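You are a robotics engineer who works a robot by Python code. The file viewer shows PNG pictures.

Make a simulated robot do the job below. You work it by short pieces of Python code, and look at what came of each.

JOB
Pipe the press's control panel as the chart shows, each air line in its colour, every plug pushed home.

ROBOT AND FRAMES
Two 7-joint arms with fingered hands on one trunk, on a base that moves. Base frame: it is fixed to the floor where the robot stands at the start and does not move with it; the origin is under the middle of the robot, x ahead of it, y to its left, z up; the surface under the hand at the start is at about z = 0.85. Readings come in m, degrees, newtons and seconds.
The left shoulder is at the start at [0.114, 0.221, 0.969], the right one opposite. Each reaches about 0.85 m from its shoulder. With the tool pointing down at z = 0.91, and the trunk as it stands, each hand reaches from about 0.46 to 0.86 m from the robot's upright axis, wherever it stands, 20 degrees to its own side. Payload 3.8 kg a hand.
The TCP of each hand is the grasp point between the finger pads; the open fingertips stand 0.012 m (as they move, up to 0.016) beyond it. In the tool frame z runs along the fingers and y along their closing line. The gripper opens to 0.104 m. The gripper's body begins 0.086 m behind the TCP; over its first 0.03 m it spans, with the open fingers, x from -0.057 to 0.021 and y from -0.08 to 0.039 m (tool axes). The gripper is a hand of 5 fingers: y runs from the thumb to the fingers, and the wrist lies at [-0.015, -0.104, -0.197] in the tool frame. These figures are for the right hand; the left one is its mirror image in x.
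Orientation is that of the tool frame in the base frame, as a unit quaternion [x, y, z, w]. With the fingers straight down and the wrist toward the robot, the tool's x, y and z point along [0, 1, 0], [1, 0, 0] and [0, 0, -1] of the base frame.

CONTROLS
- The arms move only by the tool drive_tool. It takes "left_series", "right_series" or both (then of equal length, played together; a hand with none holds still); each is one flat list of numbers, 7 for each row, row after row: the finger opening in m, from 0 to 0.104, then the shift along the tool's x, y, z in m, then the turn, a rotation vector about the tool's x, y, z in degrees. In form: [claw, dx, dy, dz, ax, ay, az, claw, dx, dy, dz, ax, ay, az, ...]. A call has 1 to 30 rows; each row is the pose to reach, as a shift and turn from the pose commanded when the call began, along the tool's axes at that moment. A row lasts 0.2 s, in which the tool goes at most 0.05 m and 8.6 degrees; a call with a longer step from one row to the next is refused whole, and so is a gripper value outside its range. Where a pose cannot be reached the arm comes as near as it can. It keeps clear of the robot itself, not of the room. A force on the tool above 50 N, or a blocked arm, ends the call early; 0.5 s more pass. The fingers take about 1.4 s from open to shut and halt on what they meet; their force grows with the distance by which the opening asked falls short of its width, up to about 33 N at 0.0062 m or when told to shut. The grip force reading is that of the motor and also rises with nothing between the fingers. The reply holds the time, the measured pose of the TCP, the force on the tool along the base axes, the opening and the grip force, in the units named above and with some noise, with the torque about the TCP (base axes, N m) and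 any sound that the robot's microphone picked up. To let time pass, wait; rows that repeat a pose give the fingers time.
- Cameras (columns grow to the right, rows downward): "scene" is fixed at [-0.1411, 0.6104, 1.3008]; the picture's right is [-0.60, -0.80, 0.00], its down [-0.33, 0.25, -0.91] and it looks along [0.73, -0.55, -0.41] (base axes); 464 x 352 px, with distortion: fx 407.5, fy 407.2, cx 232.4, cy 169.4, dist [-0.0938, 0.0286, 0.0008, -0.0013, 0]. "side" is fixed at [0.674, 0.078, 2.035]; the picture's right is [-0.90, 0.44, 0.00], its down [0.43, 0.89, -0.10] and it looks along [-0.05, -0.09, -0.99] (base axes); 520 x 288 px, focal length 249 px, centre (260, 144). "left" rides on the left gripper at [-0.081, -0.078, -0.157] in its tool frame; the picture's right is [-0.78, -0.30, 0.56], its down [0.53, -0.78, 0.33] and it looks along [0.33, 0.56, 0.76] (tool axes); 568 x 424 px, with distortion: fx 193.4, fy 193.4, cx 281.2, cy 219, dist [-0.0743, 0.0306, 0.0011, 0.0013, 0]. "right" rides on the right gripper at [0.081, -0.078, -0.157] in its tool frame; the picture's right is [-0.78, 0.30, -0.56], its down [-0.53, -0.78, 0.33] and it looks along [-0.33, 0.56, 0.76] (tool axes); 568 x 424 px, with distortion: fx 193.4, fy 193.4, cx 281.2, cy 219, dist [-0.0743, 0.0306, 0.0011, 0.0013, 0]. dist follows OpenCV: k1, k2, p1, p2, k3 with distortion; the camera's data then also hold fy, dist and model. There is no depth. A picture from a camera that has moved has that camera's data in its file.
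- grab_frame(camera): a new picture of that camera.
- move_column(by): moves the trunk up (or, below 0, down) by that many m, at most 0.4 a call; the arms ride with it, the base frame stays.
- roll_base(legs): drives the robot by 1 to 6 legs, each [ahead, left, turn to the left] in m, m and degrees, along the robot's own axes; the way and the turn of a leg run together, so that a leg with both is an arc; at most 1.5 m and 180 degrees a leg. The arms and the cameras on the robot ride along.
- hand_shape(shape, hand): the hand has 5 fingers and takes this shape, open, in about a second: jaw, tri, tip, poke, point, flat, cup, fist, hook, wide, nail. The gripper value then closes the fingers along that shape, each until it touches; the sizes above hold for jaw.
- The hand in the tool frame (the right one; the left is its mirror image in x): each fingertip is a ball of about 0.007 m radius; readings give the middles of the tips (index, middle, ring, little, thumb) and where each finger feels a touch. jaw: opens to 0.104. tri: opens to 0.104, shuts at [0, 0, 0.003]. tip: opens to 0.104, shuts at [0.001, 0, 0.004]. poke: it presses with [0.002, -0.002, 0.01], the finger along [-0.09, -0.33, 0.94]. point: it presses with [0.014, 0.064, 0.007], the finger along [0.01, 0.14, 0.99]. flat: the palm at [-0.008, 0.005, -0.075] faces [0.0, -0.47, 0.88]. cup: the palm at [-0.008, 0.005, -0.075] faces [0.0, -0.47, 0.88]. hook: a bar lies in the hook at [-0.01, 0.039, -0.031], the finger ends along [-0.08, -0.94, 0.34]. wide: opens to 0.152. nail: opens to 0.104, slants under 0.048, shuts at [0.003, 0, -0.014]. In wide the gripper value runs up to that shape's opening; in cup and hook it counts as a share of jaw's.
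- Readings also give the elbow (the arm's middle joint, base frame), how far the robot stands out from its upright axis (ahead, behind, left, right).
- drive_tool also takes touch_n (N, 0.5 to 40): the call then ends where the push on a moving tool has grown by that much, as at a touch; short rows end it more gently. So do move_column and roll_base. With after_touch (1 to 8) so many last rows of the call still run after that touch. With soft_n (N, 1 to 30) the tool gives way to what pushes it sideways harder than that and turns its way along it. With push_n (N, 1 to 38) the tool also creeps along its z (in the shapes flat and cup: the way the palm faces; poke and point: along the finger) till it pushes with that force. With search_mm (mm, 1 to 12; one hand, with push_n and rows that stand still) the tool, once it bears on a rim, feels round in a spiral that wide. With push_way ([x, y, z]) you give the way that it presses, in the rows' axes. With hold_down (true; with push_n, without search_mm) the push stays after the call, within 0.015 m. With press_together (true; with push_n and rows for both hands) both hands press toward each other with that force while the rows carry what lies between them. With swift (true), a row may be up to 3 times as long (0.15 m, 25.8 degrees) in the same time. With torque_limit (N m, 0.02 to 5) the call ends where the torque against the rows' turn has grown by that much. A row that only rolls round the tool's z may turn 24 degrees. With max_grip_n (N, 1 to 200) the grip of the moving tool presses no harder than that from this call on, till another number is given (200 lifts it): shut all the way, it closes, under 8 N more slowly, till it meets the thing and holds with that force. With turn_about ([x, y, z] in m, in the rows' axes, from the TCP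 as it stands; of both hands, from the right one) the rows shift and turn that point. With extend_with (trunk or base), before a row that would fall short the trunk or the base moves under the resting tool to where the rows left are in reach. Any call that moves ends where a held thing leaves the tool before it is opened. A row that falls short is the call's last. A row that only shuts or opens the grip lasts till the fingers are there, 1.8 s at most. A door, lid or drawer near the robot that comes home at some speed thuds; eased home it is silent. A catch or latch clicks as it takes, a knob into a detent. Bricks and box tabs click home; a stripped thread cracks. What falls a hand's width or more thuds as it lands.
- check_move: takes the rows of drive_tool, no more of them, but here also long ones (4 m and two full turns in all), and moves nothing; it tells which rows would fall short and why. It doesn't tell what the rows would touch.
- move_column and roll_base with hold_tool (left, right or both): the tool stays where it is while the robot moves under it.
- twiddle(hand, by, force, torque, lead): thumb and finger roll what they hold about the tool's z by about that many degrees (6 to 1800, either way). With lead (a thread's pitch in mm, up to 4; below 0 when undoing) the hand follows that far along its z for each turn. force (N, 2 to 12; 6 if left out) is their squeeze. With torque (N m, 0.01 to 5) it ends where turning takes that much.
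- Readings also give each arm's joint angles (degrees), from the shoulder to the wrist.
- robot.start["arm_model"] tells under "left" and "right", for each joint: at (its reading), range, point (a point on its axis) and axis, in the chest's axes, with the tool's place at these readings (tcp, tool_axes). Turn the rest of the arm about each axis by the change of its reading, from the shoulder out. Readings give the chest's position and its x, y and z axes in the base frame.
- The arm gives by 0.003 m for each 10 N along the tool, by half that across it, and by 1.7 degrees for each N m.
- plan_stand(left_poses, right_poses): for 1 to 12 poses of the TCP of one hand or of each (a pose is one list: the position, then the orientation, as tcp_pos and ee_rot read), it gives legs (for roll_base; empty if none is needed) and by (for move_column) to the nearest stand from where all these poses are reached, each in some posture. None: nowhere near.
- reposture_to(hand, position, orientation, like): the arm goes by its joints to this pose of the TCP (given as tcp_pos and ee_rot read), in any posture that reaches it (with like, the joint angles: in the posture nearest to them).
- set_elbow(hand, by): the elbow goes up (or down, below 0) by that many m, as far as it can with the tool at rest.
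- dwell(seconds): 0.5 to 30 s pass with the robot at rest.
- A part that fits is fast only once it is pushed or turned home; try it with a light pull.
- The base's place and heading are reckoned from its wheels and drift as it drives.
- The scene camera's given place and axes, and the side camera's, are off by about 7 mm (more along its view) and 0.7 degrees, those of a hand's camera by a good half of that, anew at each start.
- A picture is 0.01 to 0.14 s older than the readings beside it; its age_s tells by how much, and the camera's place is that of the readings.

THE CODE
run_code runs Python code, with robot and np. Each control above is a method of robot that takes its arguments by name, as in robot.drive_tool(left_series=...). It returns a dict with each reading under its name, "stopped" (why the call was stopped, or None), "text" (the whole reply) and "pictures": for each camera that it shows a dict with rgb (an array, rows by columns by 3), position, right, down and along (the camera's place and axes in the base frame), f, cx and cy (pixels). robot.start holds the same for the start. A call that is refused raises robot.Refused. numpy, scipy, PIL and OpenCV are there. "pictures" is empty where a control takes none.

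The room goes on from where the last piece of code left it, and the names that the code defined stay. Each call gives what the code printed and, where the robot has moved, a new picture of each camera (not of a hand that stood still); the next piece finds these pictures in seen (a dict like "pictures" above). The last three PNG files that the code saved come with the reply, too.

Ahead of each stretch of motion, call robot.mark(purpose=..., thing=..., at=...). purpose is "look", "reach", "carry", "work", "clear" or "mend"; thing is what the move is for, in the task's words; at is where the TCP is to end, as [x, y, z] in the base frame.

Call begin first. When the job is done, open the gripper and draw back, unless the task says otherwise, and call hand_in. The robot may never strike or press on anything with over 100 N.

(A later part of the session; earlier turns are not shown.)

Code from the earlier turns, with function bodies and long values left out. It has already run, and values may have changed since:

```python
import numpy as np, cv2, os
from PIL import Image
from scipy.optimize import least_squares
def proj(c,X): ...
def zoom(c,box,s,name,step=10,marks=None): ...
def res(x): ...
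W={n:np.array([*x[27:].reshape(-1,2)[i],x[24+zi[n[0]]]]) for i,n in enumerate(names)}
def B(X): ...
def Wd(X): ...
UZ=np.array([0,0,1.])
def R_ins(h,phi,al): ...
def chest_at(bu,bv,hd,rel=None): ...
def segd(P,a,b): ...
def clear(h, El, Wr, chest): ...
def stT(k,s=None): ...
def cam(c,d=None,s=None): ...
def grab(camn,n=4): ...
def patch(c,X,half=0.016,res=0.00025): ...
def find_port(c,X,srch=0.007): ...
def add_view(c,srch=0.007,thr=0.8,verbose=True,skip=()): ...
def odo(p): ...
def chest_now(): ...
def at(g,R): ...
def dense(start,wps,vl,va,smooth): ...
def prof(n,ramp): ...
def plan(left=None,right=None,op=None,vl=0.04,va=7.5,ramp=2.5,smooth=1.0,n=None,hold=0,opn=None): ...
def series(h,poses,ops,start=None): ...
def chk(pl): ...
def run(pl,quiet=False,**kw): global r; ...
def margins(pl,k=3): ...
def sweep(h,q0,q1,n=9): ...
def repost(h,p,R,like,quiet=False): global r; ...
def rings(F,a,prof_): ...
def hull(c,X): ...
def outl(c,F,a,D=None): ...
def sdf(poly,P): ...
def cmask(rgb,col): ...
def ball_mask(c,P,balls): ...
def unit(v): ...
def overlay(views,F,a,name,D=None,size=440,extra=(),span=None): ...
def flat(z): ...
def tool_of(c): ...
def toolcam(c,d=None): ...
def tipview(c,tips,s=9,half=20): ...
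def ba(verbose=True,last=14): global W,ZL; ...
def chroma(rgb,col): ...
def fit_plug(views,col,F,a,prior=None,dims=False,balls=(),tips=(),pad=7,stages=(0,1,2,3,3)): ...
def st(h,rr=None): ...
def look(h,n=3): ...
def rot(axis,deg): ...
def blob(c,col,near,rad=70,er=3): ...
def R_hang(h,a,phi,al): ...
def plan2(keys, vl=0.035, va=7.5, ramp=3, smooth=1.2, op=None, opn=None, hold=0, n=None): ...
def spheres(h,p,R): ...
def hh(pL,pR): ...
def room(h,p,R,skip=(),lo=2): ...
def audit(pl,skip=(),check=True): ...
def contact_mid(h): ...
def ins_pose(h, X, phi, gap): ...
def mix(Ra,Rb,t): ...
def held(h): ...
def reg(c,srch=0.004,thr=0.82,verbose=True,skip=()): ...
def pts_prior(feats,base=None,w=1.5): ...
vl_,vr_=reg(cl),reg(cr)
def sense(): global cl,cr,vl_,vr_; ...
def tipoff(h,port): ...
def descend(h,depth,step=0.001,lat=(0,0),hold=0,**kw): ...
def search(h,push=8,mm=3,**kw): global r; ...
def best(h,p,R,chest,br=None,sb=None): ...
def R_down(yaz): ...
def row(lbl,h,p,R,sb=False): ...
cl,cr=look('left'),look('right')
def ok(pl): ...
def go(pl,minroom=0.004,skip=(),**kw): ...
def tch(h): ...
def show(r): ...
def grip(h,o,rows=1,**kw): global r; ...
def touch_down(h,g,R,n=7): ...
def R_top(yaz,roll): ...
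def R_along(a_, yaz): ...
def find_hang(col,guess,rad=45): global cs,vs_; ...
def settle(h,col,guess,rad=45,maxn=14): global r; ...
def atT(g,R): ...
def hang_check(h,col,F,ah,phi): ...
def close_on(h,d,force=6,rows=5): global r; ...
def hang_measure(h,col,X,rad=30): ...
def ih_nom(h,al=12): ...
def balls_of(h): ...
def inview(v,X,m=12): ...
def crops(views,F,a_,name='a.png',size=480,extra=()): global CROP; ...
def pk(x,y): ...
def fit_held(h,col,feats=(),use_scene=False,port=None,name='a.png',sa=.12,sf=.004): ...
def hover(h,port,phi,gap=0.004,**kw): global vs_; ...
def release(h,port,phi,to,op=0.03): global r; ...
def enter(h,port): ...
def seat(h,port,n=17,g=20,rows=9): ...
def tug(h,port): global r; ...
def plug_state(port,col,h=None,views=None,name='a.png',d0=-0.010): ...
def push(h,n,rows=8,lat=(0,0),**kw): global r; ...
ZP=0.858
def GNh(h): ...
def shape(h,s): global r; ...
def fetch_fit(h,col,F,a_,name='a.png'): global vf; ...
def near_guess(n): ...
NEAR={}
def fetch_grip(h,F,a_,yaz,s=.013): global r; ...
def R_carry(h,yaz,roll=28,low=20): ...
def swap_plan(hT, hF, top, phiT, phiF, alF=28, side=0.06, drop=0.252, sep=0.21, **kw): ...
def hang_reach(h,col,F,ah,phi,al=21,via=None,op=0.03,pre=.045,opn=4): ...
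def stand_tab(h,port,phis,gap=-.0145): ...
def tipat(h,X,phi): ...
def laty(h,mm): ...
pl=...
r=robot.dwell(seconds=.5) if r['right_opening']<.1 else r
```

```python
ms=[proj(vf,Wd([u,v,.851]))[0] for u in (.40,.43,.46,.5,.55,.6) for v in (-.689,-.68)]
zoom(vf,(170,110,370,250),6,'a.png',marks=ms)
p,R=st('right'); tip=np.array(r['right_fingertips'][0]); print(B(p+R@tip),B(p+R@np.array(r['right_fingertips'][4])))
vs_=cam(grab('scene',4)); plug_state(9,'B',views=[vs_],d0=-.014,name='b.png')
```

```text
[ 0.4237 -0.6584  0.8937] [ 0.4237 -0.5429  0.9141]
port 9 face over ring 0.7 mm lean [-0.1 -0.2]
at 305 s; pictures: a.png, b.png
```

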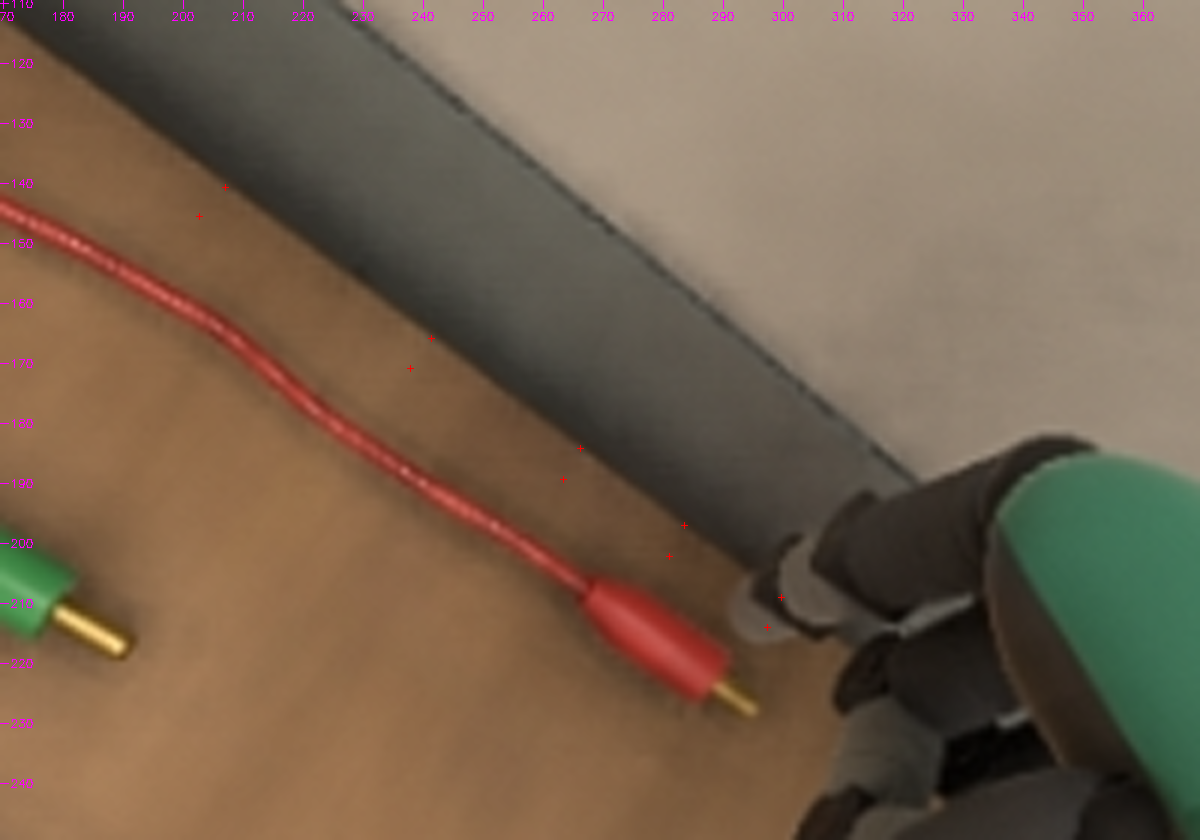

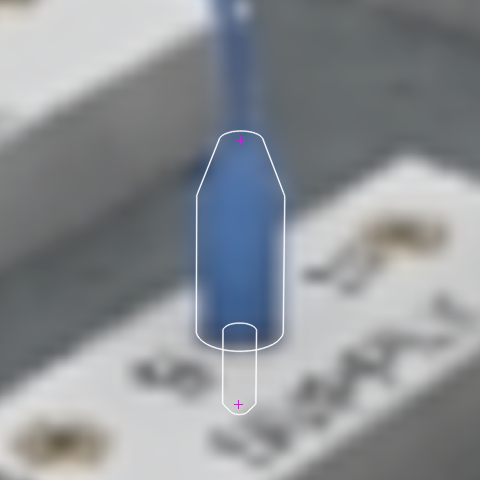

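```python
Rk=rot(Wd([1,0,0]),7)@R_down(-90); tip=np.array([0,.058,.002])
def tp(u,v,z): return (Wd([u,v,z])-Rk@tip,Rk)
robot.mark(purpose='work',thing='red air line, raked away from the wall',at=odo(tp(.427,-.640,.861)[0]))
pl=plan(right=[tp(.427,-.672,.878),tp(.427,-.6735,.8615)],vl=.008,ramp=1.5,smooth=.5)
run(pl,touch_n=3)
if not r['stopped']:
    p,R=st('right'); print('tip',B(p+R@np.array(r['right_fingertips'][0])))
    pl=plan(right=[tp(.427,-.640,.8612)],vl=.007,ramp=1.5); run(pl,touch_n=4)
```

```text
t 307.8 
left: B[ 0.4616 -0.0983  1.081 ] F[0.5 0.7 0.5] op 0.03 ff 0.1 q[106, 27, -81, 102, 73, -69, 75] elb[0.27 0.31 1.19]
right: B[ 0.4275 -0.6162  0.8717] F[0.3 0.3 0.2] op 0.0972 ff 0.0 q[54, 75, -47, 80, 50, -90, 92] elb[ 0.09 -0.52  1.1 ]
right miss [ 0.5 -0.   1.2] 0.38
tip [ 0.4274 -0.6735  0.8623]
t 309.9 
left: B[ 0.4616 -0.0983  1.081 ] F[ 0.  -0.3  0. ] op 0.03 ff 0.1 q[106, 27, -81, 102, 73, -69, 75] elb[0.27 0.31 1.19]
right: B[ 0.4263 -0.5828  0.868 ] F[ 0.5  0.7 -0.3] op 0.0972 ff 0.1 q[52, 75, -47, 87, 50, -92, 98] elb[ 0.09 -0.52  1.09]
right miss [-0.7 -0.1 -2.2] 0.29
at 310 s; pictures: scene, right, side
```

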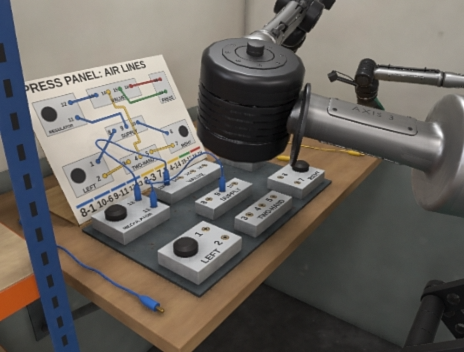

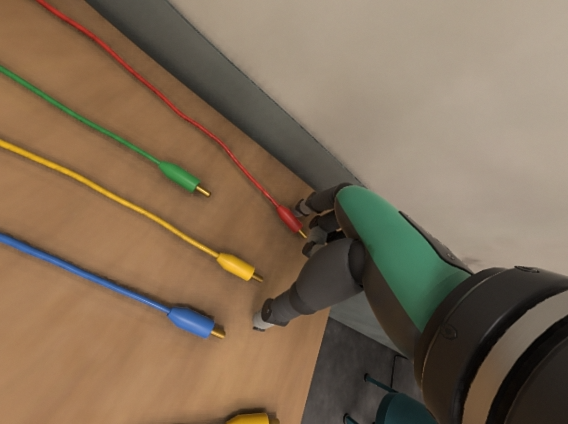

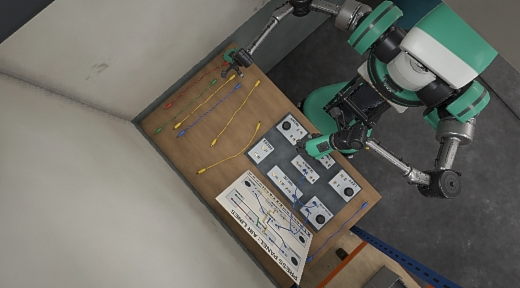

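```python
F,a_=fetch_fit('right','R',Wd([.413,-.620,ZP]),Wd(unit(np.array([-1,.35,0]))))
for yaz in (-90,):
    Rf=R_along(a_,yaz); g=F-a_*.013; print({k:int(v*1e3) for k,v in room('right',g-Rf@GNh('right'),Rf).items()}, np.degrees(np.arctan2(*B(Rf[:,1])[1::-1])))
```

```text
plug [ 0.4148 -0.6222  0.858 ] az 165.8 in tool [-1.6 45.3 20.9]
{'wall': 18, 'rack': 844, 'bench': -6, 'blocks': 282, 'chart': 424, 'knob': 282, 'plugs': 493} -104.1884204342675
at 313 s; pictures: a.png
```

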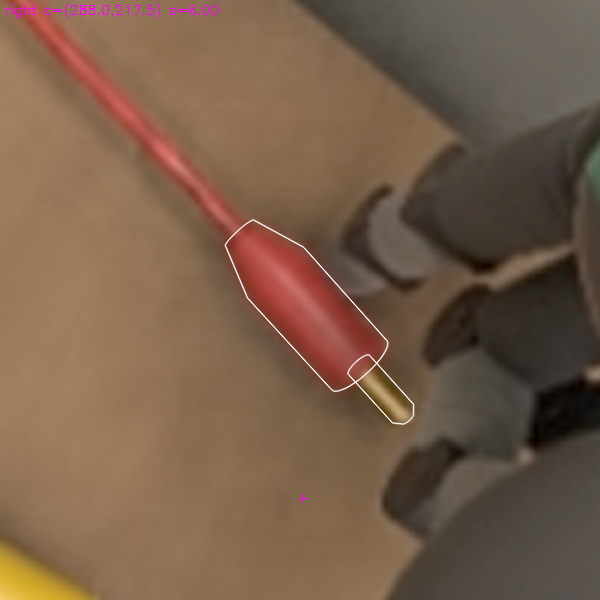

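```python
def pregrasp(h,F,a_,yaz,hgt=.035):
    Rf=R_along(a_,yaz); return (F-a_*.013+UZ*hgt-Rf@GNh(h),Rf)
pg=pregrasp('right',F,a_,-90); p,R=st('right')
robot.mark(purpose='reach',thing='plug of the red air line',at=odo(pg[0]-UZ*.035))
ps=[(p+UZ*.009,R),(p+UZ*.02,R)]; n=6
for i in range(1,n+1):
    t=(i/n)**1.5; ps.append(((p+UZ*.022)*(1-t)+(pg[0]+UZ*.008)*t,mix(R,pg[1],i/n)))
ps+=[pg,pg]
ops=[.104,.09,.072,.056,.04,.025,.025,.025,.025,.025]
run(({'right':ps},{'right':ops}))
F,a_=fetch_fit('right','R',F,a_)
```

```text
t 315.7 
left: B[ 0.4615 -0.0982  1.081 ] F[0.1 0.8 0.3] op 0.03 ff 0.1 q[106, 27, -81, 102, 73, -69, 75] elb[0.27 0.31 1.19]
right: B[ 0.4254 -0.6242  0.8787] F[ 0.9 -0.2 -0.6] op 0.0251 ff 0.0 q[56, 70, -47, 77, 41, -100, 104] elb[ 0.11 -0.51  1.08]
right miss [0.8 1.  0.2] 0.52
plug [ 0.4146 -0.6208  0.858 ] az 164.3 in tool [-1.2 -0.9 33.3]
at 316 s; pictures: scene, right, side, a.png
```

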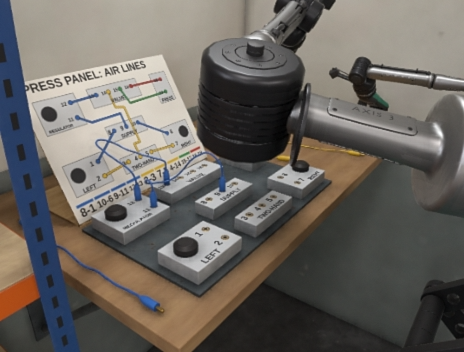

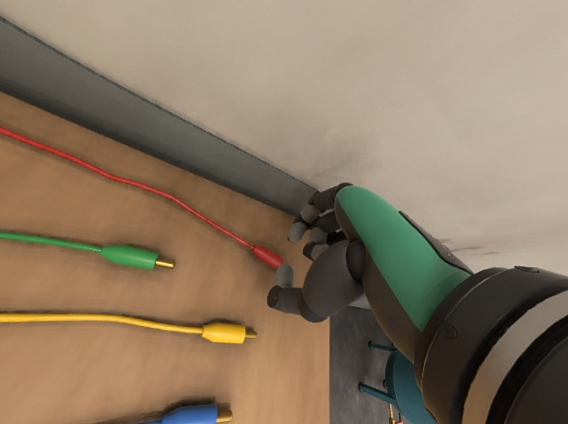

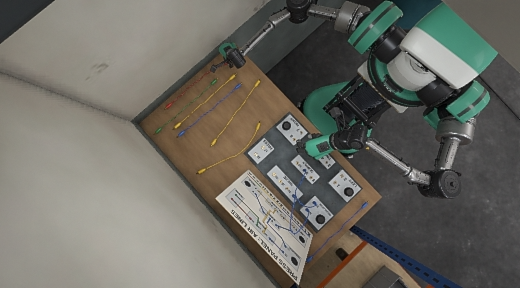

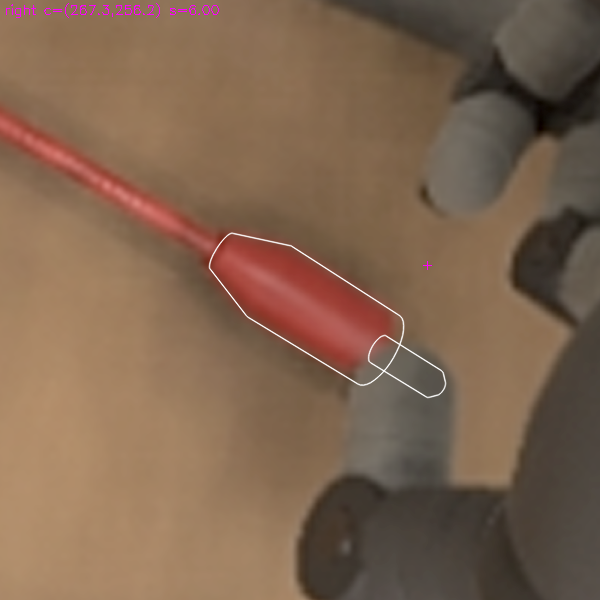

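```python
got=fetch_grip('right',F,a_,-90); print(got)
def peel(h,far,top,yaz=10):
    p,R=st(h); b=B(p); Rt=R_carry(h,yaz); far=np.array(far)
    return [(Wd([b[0]+.03,b[1]+.005,.98]),mix(R,Rt,.05)),(Wd([b[0]+.11,b[1]*.6+far[1]*.4+.03,1.13]),mix(R,Rt,.3)),
            (Wd([b[0]+.17,b[1]*.4+far[1]*.6+.06,1.255]),mix(R,Rt,.6)),(Wd([(b[0]+.17+top[0])/2+.02,(far[1]+.06+top[1])/2-.02,top[2]-.02]),mix(R,Rt,.85)),(Wd(top),Rt)]
wp=peel('right',[.782,-.661],[.47,-.29,1.36]); print([B(w[0]).round(3) for w in wp])
pl=plan(right=wp,vl=.03,ramp=6); audit(pl)
```

```text
touch [-0.3 -1.5 -1.9] [ 0.4 -0.2  2.5]
t 321.4 
left: B[ 0.4615 -0.098   1.081 ] F[ 0.1 -0.6 -1. ] op 0.03 ff 0.0 q[106, 27, -81, 102, 73, -69, 75] elb[0.27 0.31 1.19]
right: B[ 0.4244 -0.6259  0.8414] F[ 1.3 -0.3  4.1] op 0.0098 ff 4.9 q[55, 67, -50, 74, 40, -97, 107] elb[ 0.11 -0.5   1.08] touch [[4.6, 9.5, -11.7], None, None, None, [2.8, -7.5, -14.4]]
t 322.8 
left: B[ 0.4615 -0.0982  1.081 ] F[ 0.1 -0.3  0. ] op 0.03 ff 0.0 q[106, 27, -81, 102, 73, -69, 75] elb[0.27 0.31 1.19]
right: B[ 0.4231 -0.6254  0.8756] F[ 0.  -0.3  0.1] op 0.0087 ff 5.3 q[57, 69, -48, 76, 40, -101, 105] elb[ 0.11 -0.51  1.08] touch [[3.3, 6.0, -14.4], None, None, None, [3.3, -8.2, -14.8]]
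True
[array([ 0.453, -0.62 ,  0.98 ]), array([ 0.533, -0.61 ,  1.13 ]), array([ 0.593, -0.587,  1.255]), array([ 0.552, -0.465,  1.34 ]), array([ 0.47, -0.29,  1.36])]
right {'wall': 18, 'rack': 561, 'bench': 26, 'blocks': 297, 'chart': 408, 'knob': 296, 'plugs': 501}
hands [363, 361, 357, 347, 329, 318, 314, 315, 319, 281, 243, 211, 177, 152, 142, 141]
right [26, 24, 26, 28, 32, 38, 38, 36, 32, 28, 28]
rows 32 ['every row is in reach']
at 323 s; pictures: scene, right, side
```

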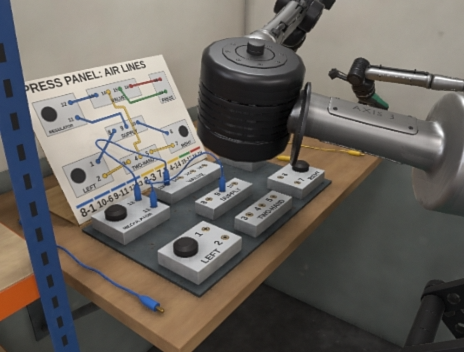

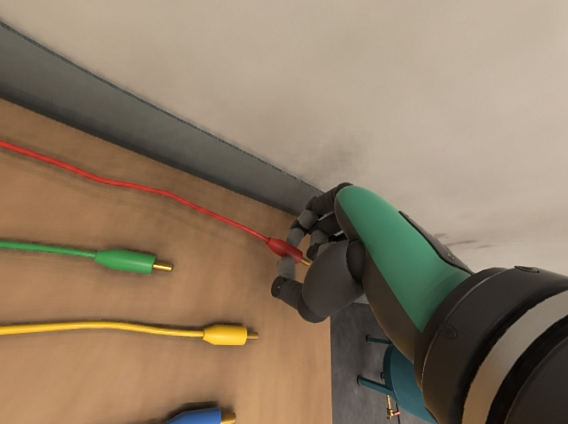

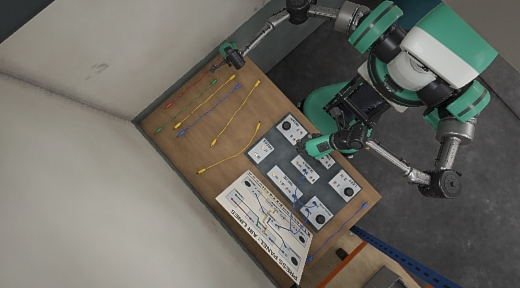

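```python
wp[1]=(Wd([.533,-.618,1.13]),wp[1][1]); wp[2]=(Wd([.593,-.60,1.265]),wp[2][1])
pl=plan(right=wp,vl=.03,ramp=6)
robot.mark(purpose='carry',thing='red air line for 16-18',at=odo(wp[-1][0]))
go(pl,minroom=.012)
F,ah=hang_measure('left','R',Wd([.47,-.235,1.035]),rad=45)
```

```text
right room {'wall': 18, 'bench': 26}
t 330.3 
left: B[ 0.4616 -0.0983  1.081 ] F[-0.1  1.2  0.1] op 0.03 ff 0.1 q[106, 27, -81, 102, 73, -69, 75] elb[0.27 0.31 1.19]
right: B[ 0.4703 -0.289   1.3572] F[-0.5  0.7 -1.1] op 0.0094 ff 4.9 q[110, 49, -43, 103, 52, -101, 21] elb[ 0.2  -0.45  1.22] touch [[3.2, 5.9, -14.4], None, None, None, [3.1, -8.2, -15.1]]
right miss [ 0.3  1.  -2.8] 0.13
settled after 3 [378.3 208.2] t 333.4
left reg [1, 2, 3, 4, 5, 6, 7, 8] [ 1.3 -1.6 -0.1] [ 0.03 -0.02 -0.07] rms 0.13
right reg [16, 17] [ 0.5 -1.   0.2] [ 0.01  0.04 -0.03] rms 0.05
blob [ 0.4691 -0.2276  1.0293] score 3.9
face [ 0.4707 -0.229   1.0123] [ 0.0584 -0.0483 -0.9971]
at 333 s; pictures: scene, right, side, b.png
```

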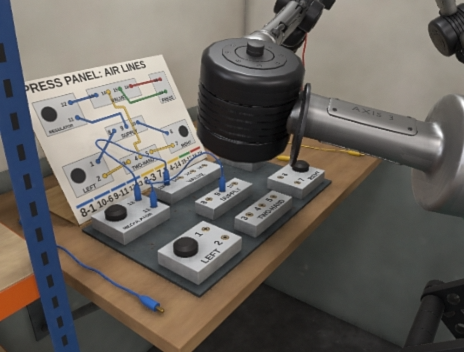

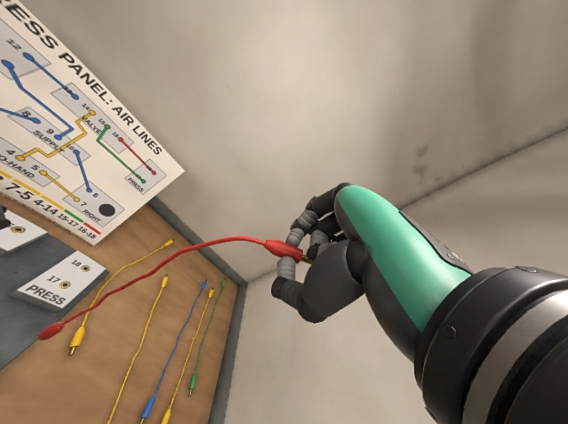

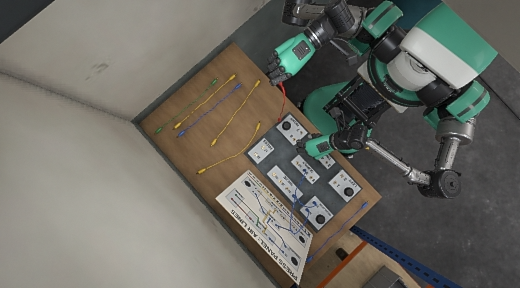

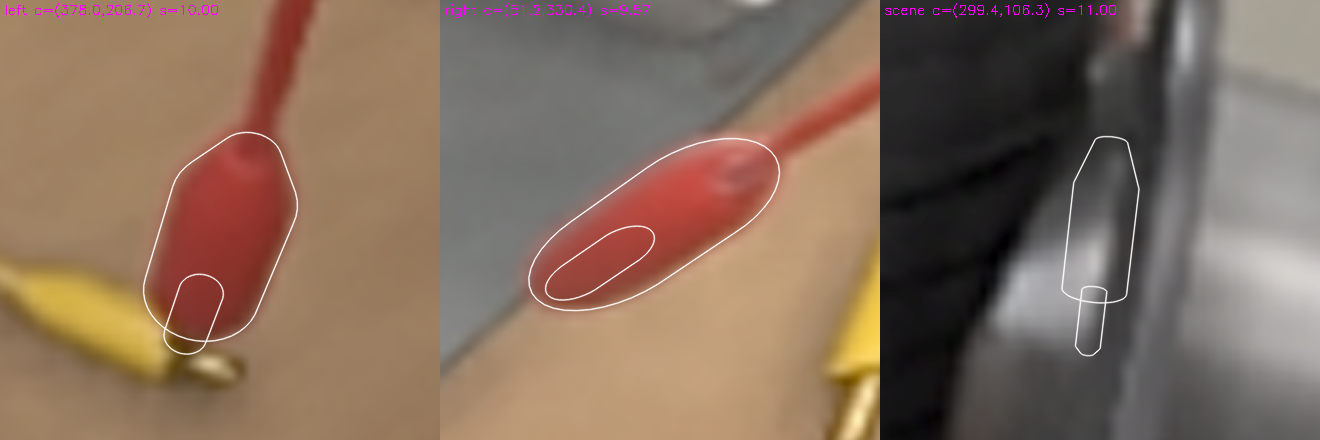

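```python
ah=unit(ah*.6-UZ*.4)
F2,a2,d=hang_reach('left','R',F,ah,80)
```

```text
t 335.4 
left: B[ 0.469  -0.2259  1.0312] F[ 0.4 -0.1  0.5] op 0.03 ff 0.1 q[102, 5, -86, 85, 61, -64, 84] elb[0.29 0.2  1.17]
right: B[ 0.4707 -0.2888  1.3582] F[-0.6  0.3  0.1] op 0.0094 ff 4.8 q[110, 49, -43, 104, 52, -100, 21] elb[ 0.2  -0.45  1.22] touch [[3.1, 5.9, -14.2], None, None, None, [2.8, -7.9, -15.0]]
left miss [-0.3  1.1 -1.4] 0.19
left reg [4, 5, 6, 7, 10] [ 0.1 -1.3  0.3] [ 0.   -0.01 -0.03] rms 0.07
right reg [16] [ 0.5 -0.9  0.1] [-0.01  0.05 -0.01] rms 0.02
plug vs pinch: out 3.7 y 1.2 up 1.1 moved [ 1.4 -2.3 -0. ]
at 336 s; pictures: scene, left, side, a.png
```

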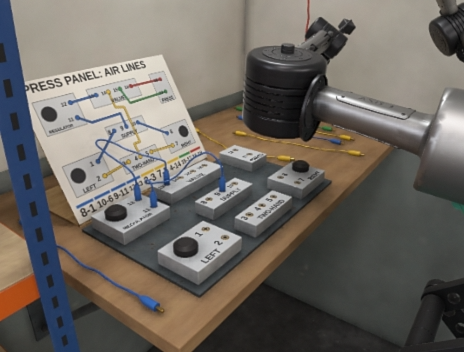

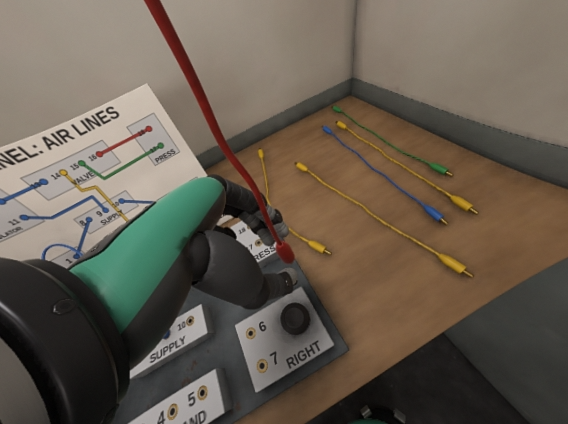

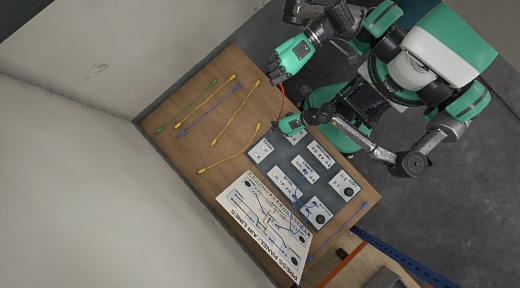

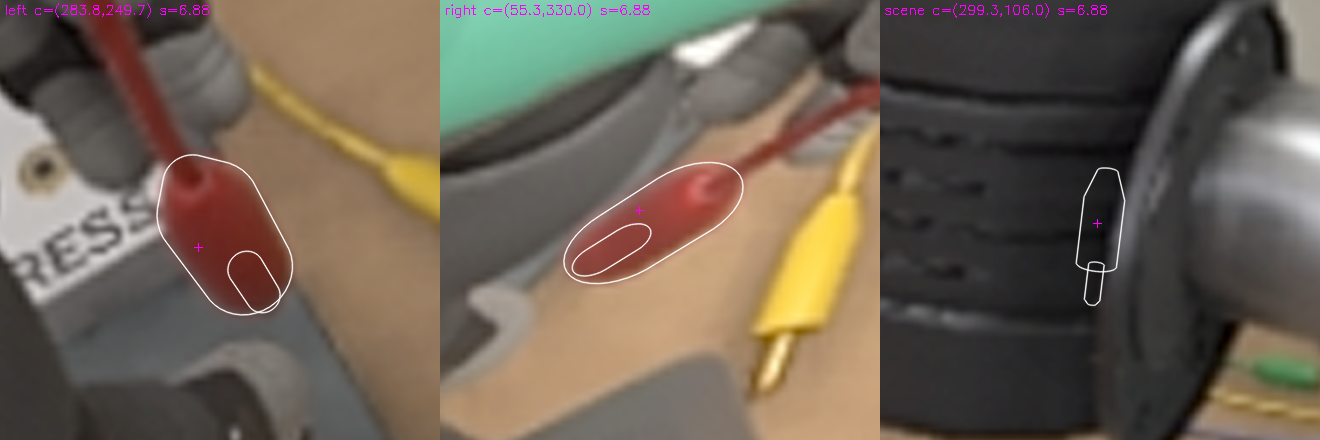

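```python
close_on('left',d)
ih_nom('left'); sense(); vs_=cam(grab('scene',4)); fit_held('left','R')
def tripod_ok(h):
    t=r.get(h+'_touch'); return t is not None and all(t[i] is not None for i in (0,1,4))
if tripod_ok('left'):
    pl,e=swap_plan('left','right',[.475,-.14,1.31],80,-85,side=.055,drop=.258)
    robot.mark(purpose='carry',thing='red air line for 16-18',at=odo(e)); go(pl)
```

```text
t 339.1 
left: B[ 0.4705 -0.2299  1.0338] F[-0.1  0.   0.7] op 0.007 ff 5.8 q[102, 4, -86, 84, 61, -64, 84] elb[0.29 0.19 1.18] touch [[-4.9, 4.4, 2.5], [5.1, 4.8, 5.0], None, None, [1.1, -7.7, 3.0]]
right: B[ 0.4705 -0.2891  1.3578] F[-0.1 -0.4  0. ] op 0.0094 ff 4.8 q[110, 49, -43, 104, 52, -100, 21] elb[ 0.2  -0.45  1.22] touch [[3.0, 6.4, -13.7], None, None, None, [2.3, -7.6, -15.2]]
tips [[-9.0, 8.0, 4.2], [8.6, 9.0, 4.3], [0.0, -13.0, 2.4]]
left reg [4, 5, 6, 7, 10] [ 0.7 -0.8  0. ] [ 0.01 -0.01 -0.03] rms 0.04
right reg [16] [ 0.5 -0.9  0.1] [-0.01  0.05 -0.01] rms 0.02
left grip pt [-0.1  5.6  0.6] dir in tool [0.219 0.054 0.974] world [ 0.064 -0.182 -0.981] tip-port  []
t 342.9 
left: B[ 0.4749 -0.1409  1.311 ] F[ 0.5  0.3 -0.2] op 0.0067 ff 5.5 q[125, 4, -67, 60, 85, -86, 57] elb[0.25 0.2  1.3 ] touch [[-5.2, 4.8, 3.3], [5.1, 4.9, 5.2], None, None, [1.2, -6.6, 3.3]]
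right: B[ 0.4651 -0.1912  1.0387] F[-0.1  0.   0.4] op 0.0083 ff 5.8 q[60, 63, -38, 116, 77, -68, 49] elb[ 0.13 -0.49  1.08] touch [[2.3, 4.0, -12.9], None, None, None, [3.0, -8.8, -14.8]]
left miss [-0.1 -0.9  1. ] 0.15
right miss [-0.5 -1.5  0.7] 0.35
at 343 s; pictures: scene, right, left, side, a.png
```

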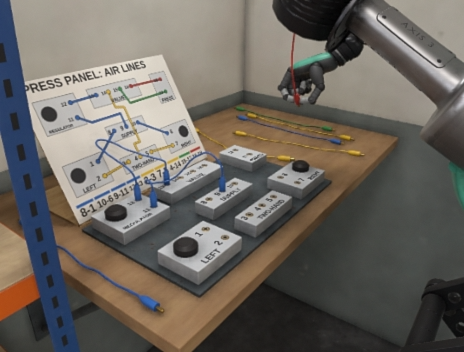

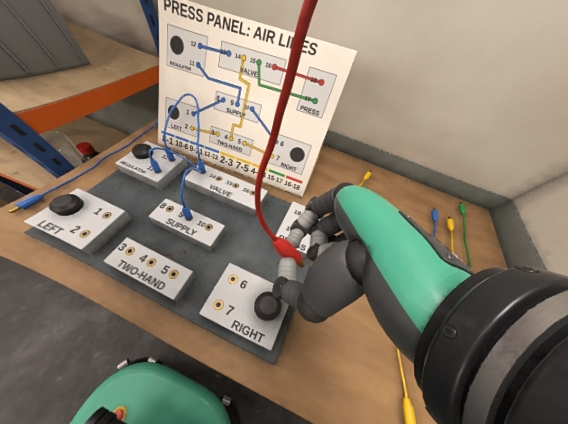

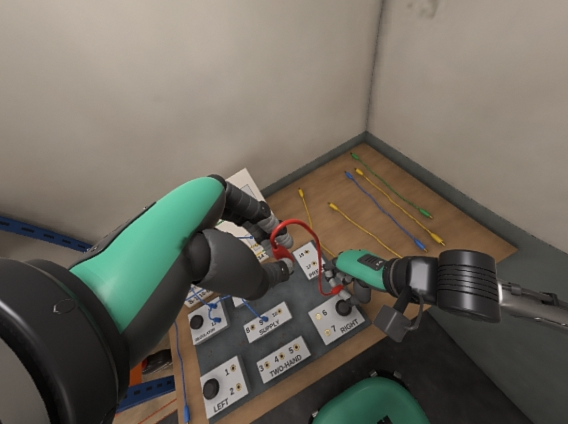

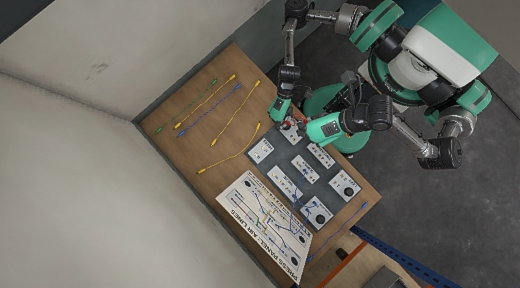

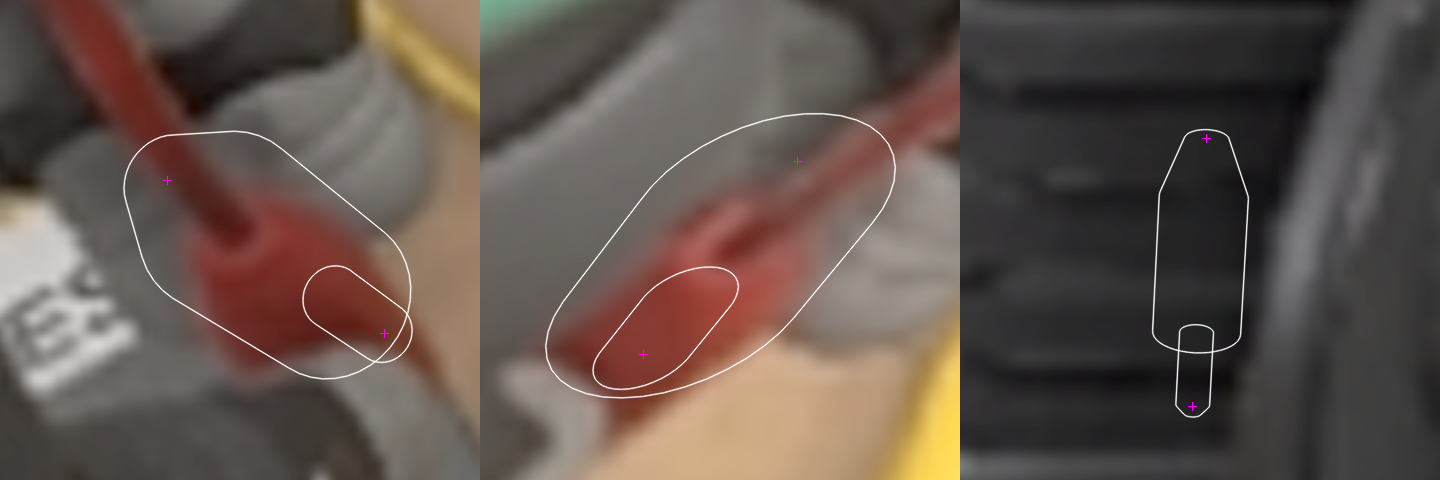

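```python
sense(); zoom(cl,(235,200,325,290),7,'c.png')
for x,y in [(283,250),(280,254),(290,254),(294,258),(286,266),(300,250),(270,246)]: print((x,y),cl['rgb'][y,x],cmask(cl['rgb'].astype(float),'R')[y,x].round(2))
```

```text
left reg [6, 7] [ 1.3 -0.6  0.1] [ 0.05 -0.   -0.01] rms 0.06
right reg [1, 2, 3, 4, 5, 6, 7] [-0.2 -0.4 -1.1] [-0.01 -0.01 -0.12] rms 0.06
(283, 250) [119  35  29] 0.97
(280, 254) [98 25 20] 1.0
(290, 254) [100  53  47] 0.17
(294, 258) [82 65 62] 0.0
(286, 266) [46 42 38] 0.0
(300, 250) [185 180 179] 0.0
(270, 246) [87 76 73] 0.0
at 343 s; pictures: c.png
```

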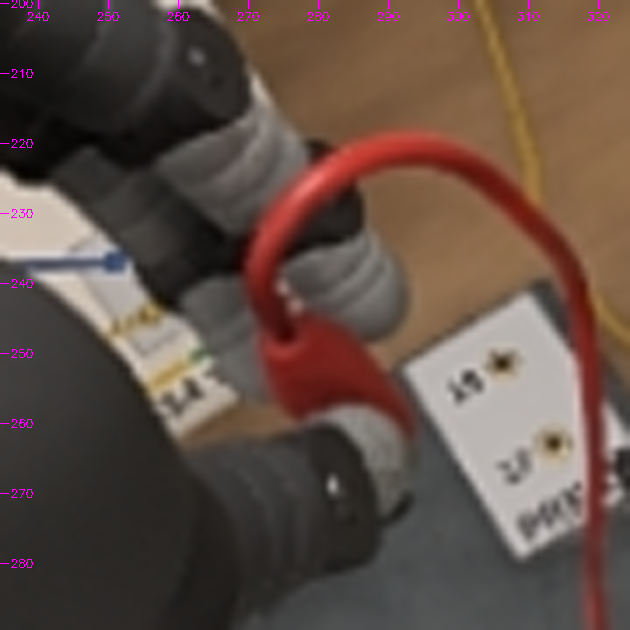

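```python
def cmask(rgb,col):
    f=rgb.astype(float); R_,G_,B_=f[...,0],f[...,1],f[...,2]
    if col=='B': v=(B_-R_)/(B_+R_+10); lo,hi=-.02,.28
    if col=='Y': v=(G_-B_)/(G_+B_+10); lo,hi=.26,.55
    if col=='G': v=(G_-R_)/(G_+R_+10); lo,hi=0.0,.26
    if col=='R': v=(R_-G_)/(R_+G_+10); lo,hi=.17,.37
    return np.clip((v-lo)/(hi-lo),0,1)
ih_nom('left',10); vs_=cam(grab('scene',4)); fit_held('left','R')
robot.mark(purpose='reach',thing='second plug of the red air line',at=odo(Wd([.48,-.175,1.035])))
shape('right','tri'); show(r)
F,ah=hang_measure('right','R',Wd([.48,-.178,1.035]),rad=45)
```

```text
left grip pt [0.7 0.4 4.4] dir in tool [ 0.181 -0.014  0.983] world [-0.044 -0.18  -0.983] tip-port  []
t 343.8 
left: B[ 0.4777 -0.1406  1.31  ] F[ 0.4 -0.1  0.3] op 0.0067 ff 5.8 q[125, 4, -67, 60, 85, -86, 57] elb[0.25 0.2  1.3 ] touch [[-4.5, 4.8, 3.0], [5.4, 5.2, 4.9], None, None, [0.8, -6.9, 2.9]]
right: B[ 0.4649 -0.1912  1.0382] F[-0.2  0.8 -0.3] op 0.0924 ff 0.1 q[60, 63, -38, 116, 77, -68, 48] elb[ 0.13 -0.49  1.08]
settled after 5 [275.  234.5] t 348.2
left reg [6, 7] [ 1.2 -0.5  0.1] [ 0.05 -0.   -0.01] rms 0.05
right reg [1, 2, 3, 4, 5, 6, 7, 10] [-0.3 -0.5 -1. ] [-0.01 -0.01 -0.1 ] rms 0.06
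blob [ 0.4826 -0.176   1.0366] score 2.2
face [ 0.4828 -0.1767  1.0221] [ 0.0392 -0.0264 -0.9989]
at 348 s; pictures: scene, right, side, a.png, b.png
```

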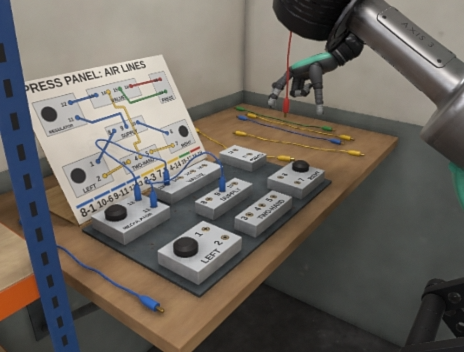

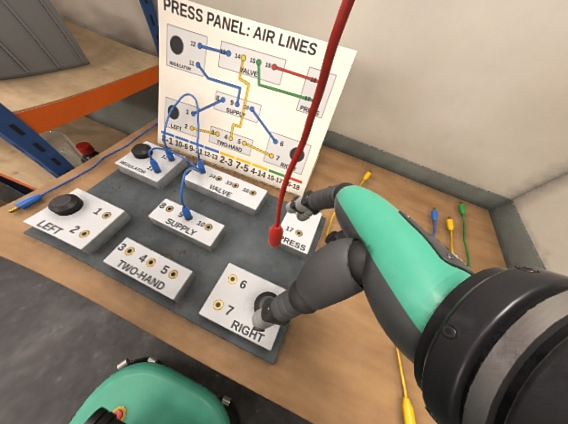

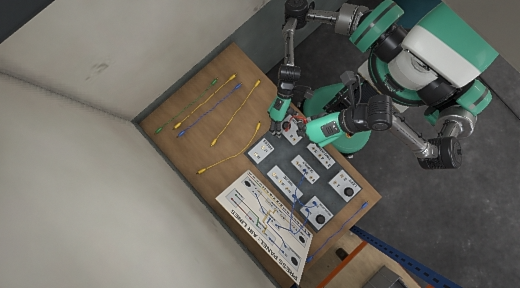

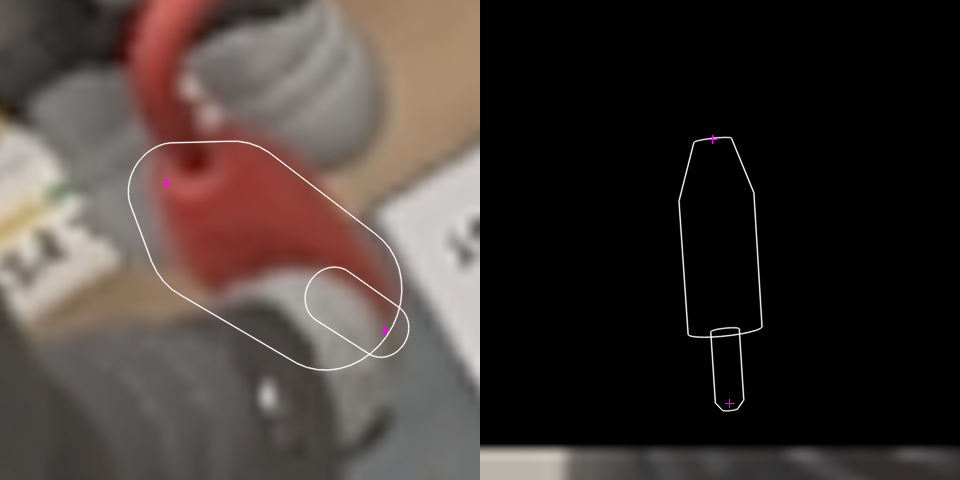

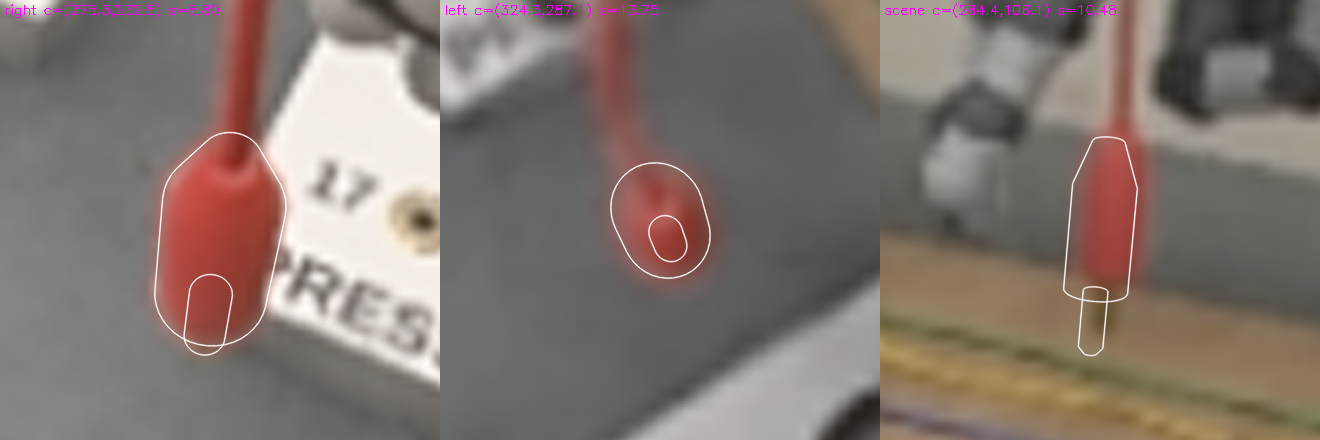

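```python
def refit3(col,F,ah):
    global vs_
    vs_=cam(grab('scene',4)); F,a_=fit_plug([vr_,vl_,vs_],col,F+UZ*.001,ah,stages=(1,2,3,3),prior=lambda F_,aa:(aa+UZ)/.2); print('face',B(F),B(a_)); overlay([vr_,vl_,vs_],F,a_,'b.png'); return F,a_
F,ah=refit3('R',F,ah)
ah=unit(ah*.6-UZ*.4)
F2,a2,d=hang_reach('right','R',F,ah,-85,pre=.012,opn=5)
```

```text
face [ 0.4809 -0.177   1.0262] [ 0.0634 -0.0201 -0.9978]
t 350.6 
left: B[ 0.4729 -0.141   1.3109] F[ 0.3 -0.8 -0.2] op 0.0061 ff 6.4 q[125, 4, -67, 60, 85, -86, 57] elb[0.25 0.2  1.3 ] touch [[-5.5, 4.3, 3.4], [5.0, 5.2, 4.3], None, None, [0.7, -7.6, 2.5]]
right: B[ 0.4798 -0.1781  1.0474] F[ 0.4 -0.2 -0.4] op 0.0282 ff 0.0 q[66, 57, -41, 115, 69, -75, 49] elb[ 0.16 -0.47  1.08]
right miss [ 0.5 -0.   0.9] 0.26
left reg [6, 7] [ 1.1 -0.6  0. ] [ 0.05 -0.   -0.01] rms 0.03
right reg [1, 2, 3, 4, 5, 6, 7, 8, 10] [-0.2 -1.3 -0.2] [-0.   -0.01 -0.13] rms 0.04
plug vs pinch: out 0.2 y -1.7 up -0.0 moved [-0.7 -0.1 -0. ]
at 351 s; pictures: scene, right, side, b.png, a.png
```

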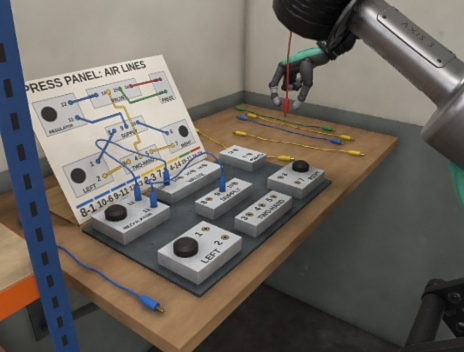

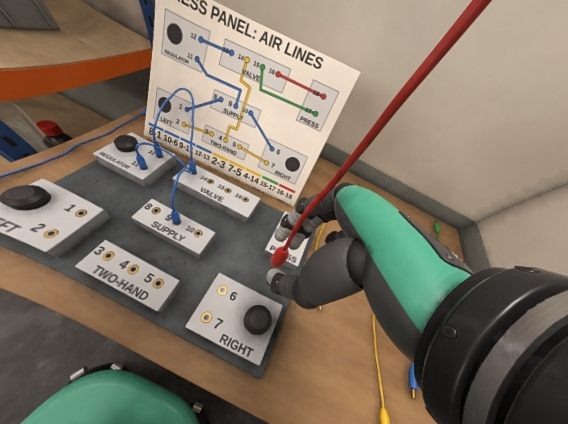

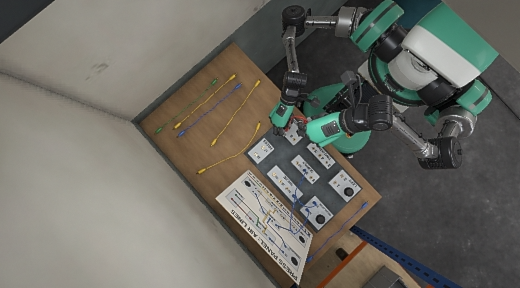

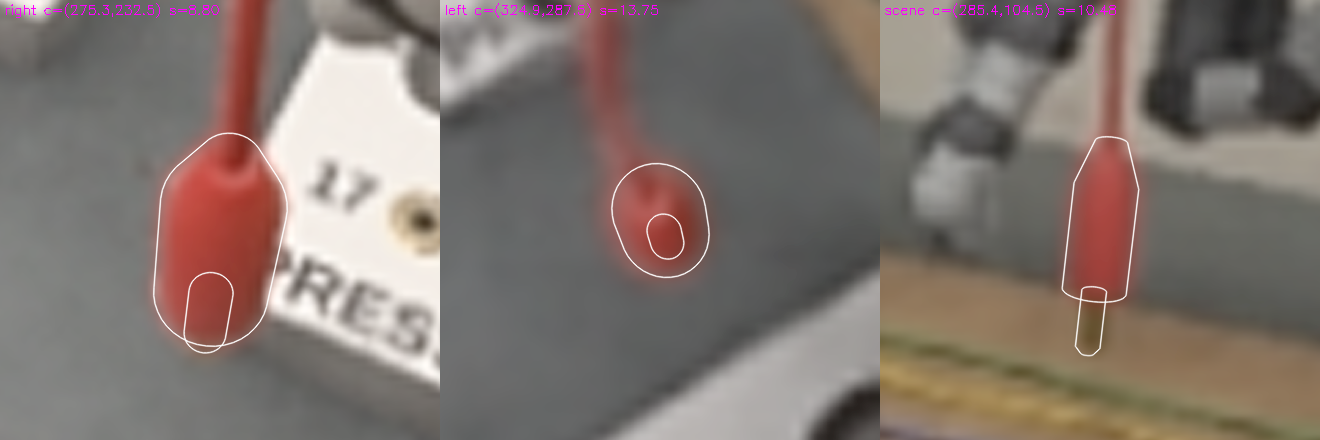

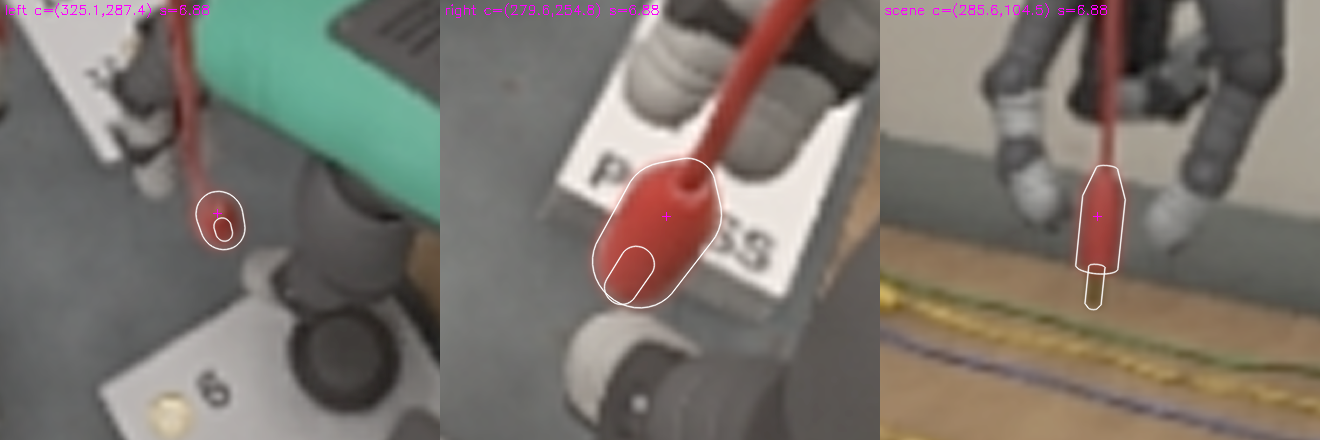

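```python
ARV=[vr_,vs_,cam(grab('side',4))]
close_on('right',d)
ih_nom('right',10); sense(); vs_=cam(grab('scene',4)); fit_held('right','R',use_scene=True)
from scipy.interpolate import CubicSpline
from scipy.ndimage import map_coordinates
ARCH={}
def trace(pa,pb,col,views,name='c.png',init=None):
    A=W['p%d'%pa]+UZ*.034; Bp=W['p%d'%pb]+UZ*.034; n=9; t=np.linspace(0,1,n); ts=np.linspace(0,1,61)
    DT=[cv2.distanceTransform((cmask(v['rgb'],col)<.4).astype(np.uint8),cv2.DIST_L2,5) for v in views]
    def curve(x): return CubicSpline(t,np.r_[[A],x.reshape(-1,3),[Bp]],bc_type=((1,UZ*.32),(1,-UZ*.32)))(ts)
    def res(x):
        C=curve(x); rr=[]
        for v,dt in zip(views,DT):
            u=proj(v,C); dd=map_coordinates(dt,[u[:,1],u[:,0]],order=1,mode='nearest'); rr.append(np.sqrt(np.log1p((dd/2.)**2))*1.)
        sl=np.linalg.norm(np.diff(C,axis=0),axis=1); rr.append((sl-.32/60)/.0007); rr.append((np.diff(C,2,axis=0)/.0012).ravel()); rr.append(np.minimum(0,C[:,2]-.857)/.002)
        return np.concatenate(rr)
    dv=unit(Bp-A); nv=np.cross(UZ,dv); sp=np.linalg.norm(Bp-A); H=.5*np.sqrt(max(.32**2-sp**2*1.25,1e-4))*.97; bs=None
    inits=[np.array([A+(Bp-A)*(1-np.cos(np.pi*s))/2+(UZ*np.cos(np.radians(l*np.sin(np.pi*s)))+nv*np.sin(np.radians(l*np.sin(np.pi*s))))*H*np.sin(np.pi*s)+dv*k*np.sin(np.pi*s)**2 for s in t[1:-1]]) for l in (-80,-60,-40,-20,0,20,40,60,80) for k in (-.03,0,.03)] if init is None else [init]
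    for x0 in inits:
        s=least_squares(res,x0.ravel(),x_scale=.005,max_nfev=40)
        if bs is None or s.cost<bs.cost: bs=s
    C=curve(bs.x); ARCH[(pa,pb)]=C; print(pa,pb,'cost',round(bs.cost,1),B(C[::10]).round(3).tolist()); return C
def show_arch(views,name='c.png'):
    ims=[]
    for v in views:
        U=np.vstack([proj(v,C) for C in ARCH.values()]); lo=U.min(0)-15; hi=U.max(0)+15; c=(lo+hi)/2; hf=max(hi-lo)/2; s=500/(2*hf)
        M=np.array([[s,0,250-s*c[0]],[0,s,250-s*c[1]]]); im=np.ascontiguousarray(cv2.warpAffine(v['rgb'],M,(500,500),flags=cv2.INTER_CUBIC))
        for q in (U-c)*s+250: cv2.circle(im,(int(q[0]),int(q[1])),1,(255,0,255),-1)
        ims.append(im)
    Image.fromarray(np.hstack(ims)).save(name)
trace(12,13,'B',ARV); trace(9,11,'B',ARV); show_arch(ARV)
```

```text
t 353.4 
left: B[ 0.4745 -0.1403  1.3107] F[ 0.6 -0.6 -1. ] op 0.0079 ff 3.7 q[125, 4, -67, 60, 85, -86, 57] elb[0.25 0.2  1.3 ] touch [[-5.4, 4.1, 2.2], [5.2, 4.9, 4.4], None, None, [1.0, -7.8, 2.3]]
right: B[ 0.4775 -0.1776  1.0454] F[0.4 0.1 0.1] op 0.0057 ff 6.0 q[66, 57, -41, 115, 69, -75, 50] elb[ 0.17 -0.47  1.08] touch [[4.6, 5.4, 2.9], [-5.4, 6.2, 4.5], None, None, [0.0, -6.0, 2.9]]
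tips [[9.0, 9.1, 4.0], [-8.5, 9.9, 4.8], [-0.2, -11.5, 2.8]]
left reg [6, 7] [ 1.1 -0.6  0. ] [ 0.05 -0.   -0.01] rms 0.03
right reg [1, 2, 3, 4, 5, 6, 7, 8, 10] [-0.8 -0.4  0.4] [ 0.01 -0.14 -0.12] rms 0.06
right grip pt [-1.8  0.4  3. ] dir in tool [-0.239 -0.036  0.97 ] world [-0.011  0.113 -0.993] tip-port  []
12 13 cost 28.4 [[0.635, 0.142, 0.92], [0.661, 0.151, 0.961], [0.71, 0.163, 0.98], [0.742, 0.136, 0.991], [0.71, 0.103, 0.967], [0.667, 0.077, 0.954], [0.636, 0.057, 0.92]]
9 11 cost 20.9 [[0.521, 0.007, 0.92], [0.545, 0.011, 0.963], [0.588, 0.029, 0.949], [0.617, 0.047, 0.909], [0.639, 0.09, 0.9], [0.625, 0.128, 0.93], [0.59, 0.142, 0.92]]
at 353 s; pictures: scene, right, side, a.png, c.png
```

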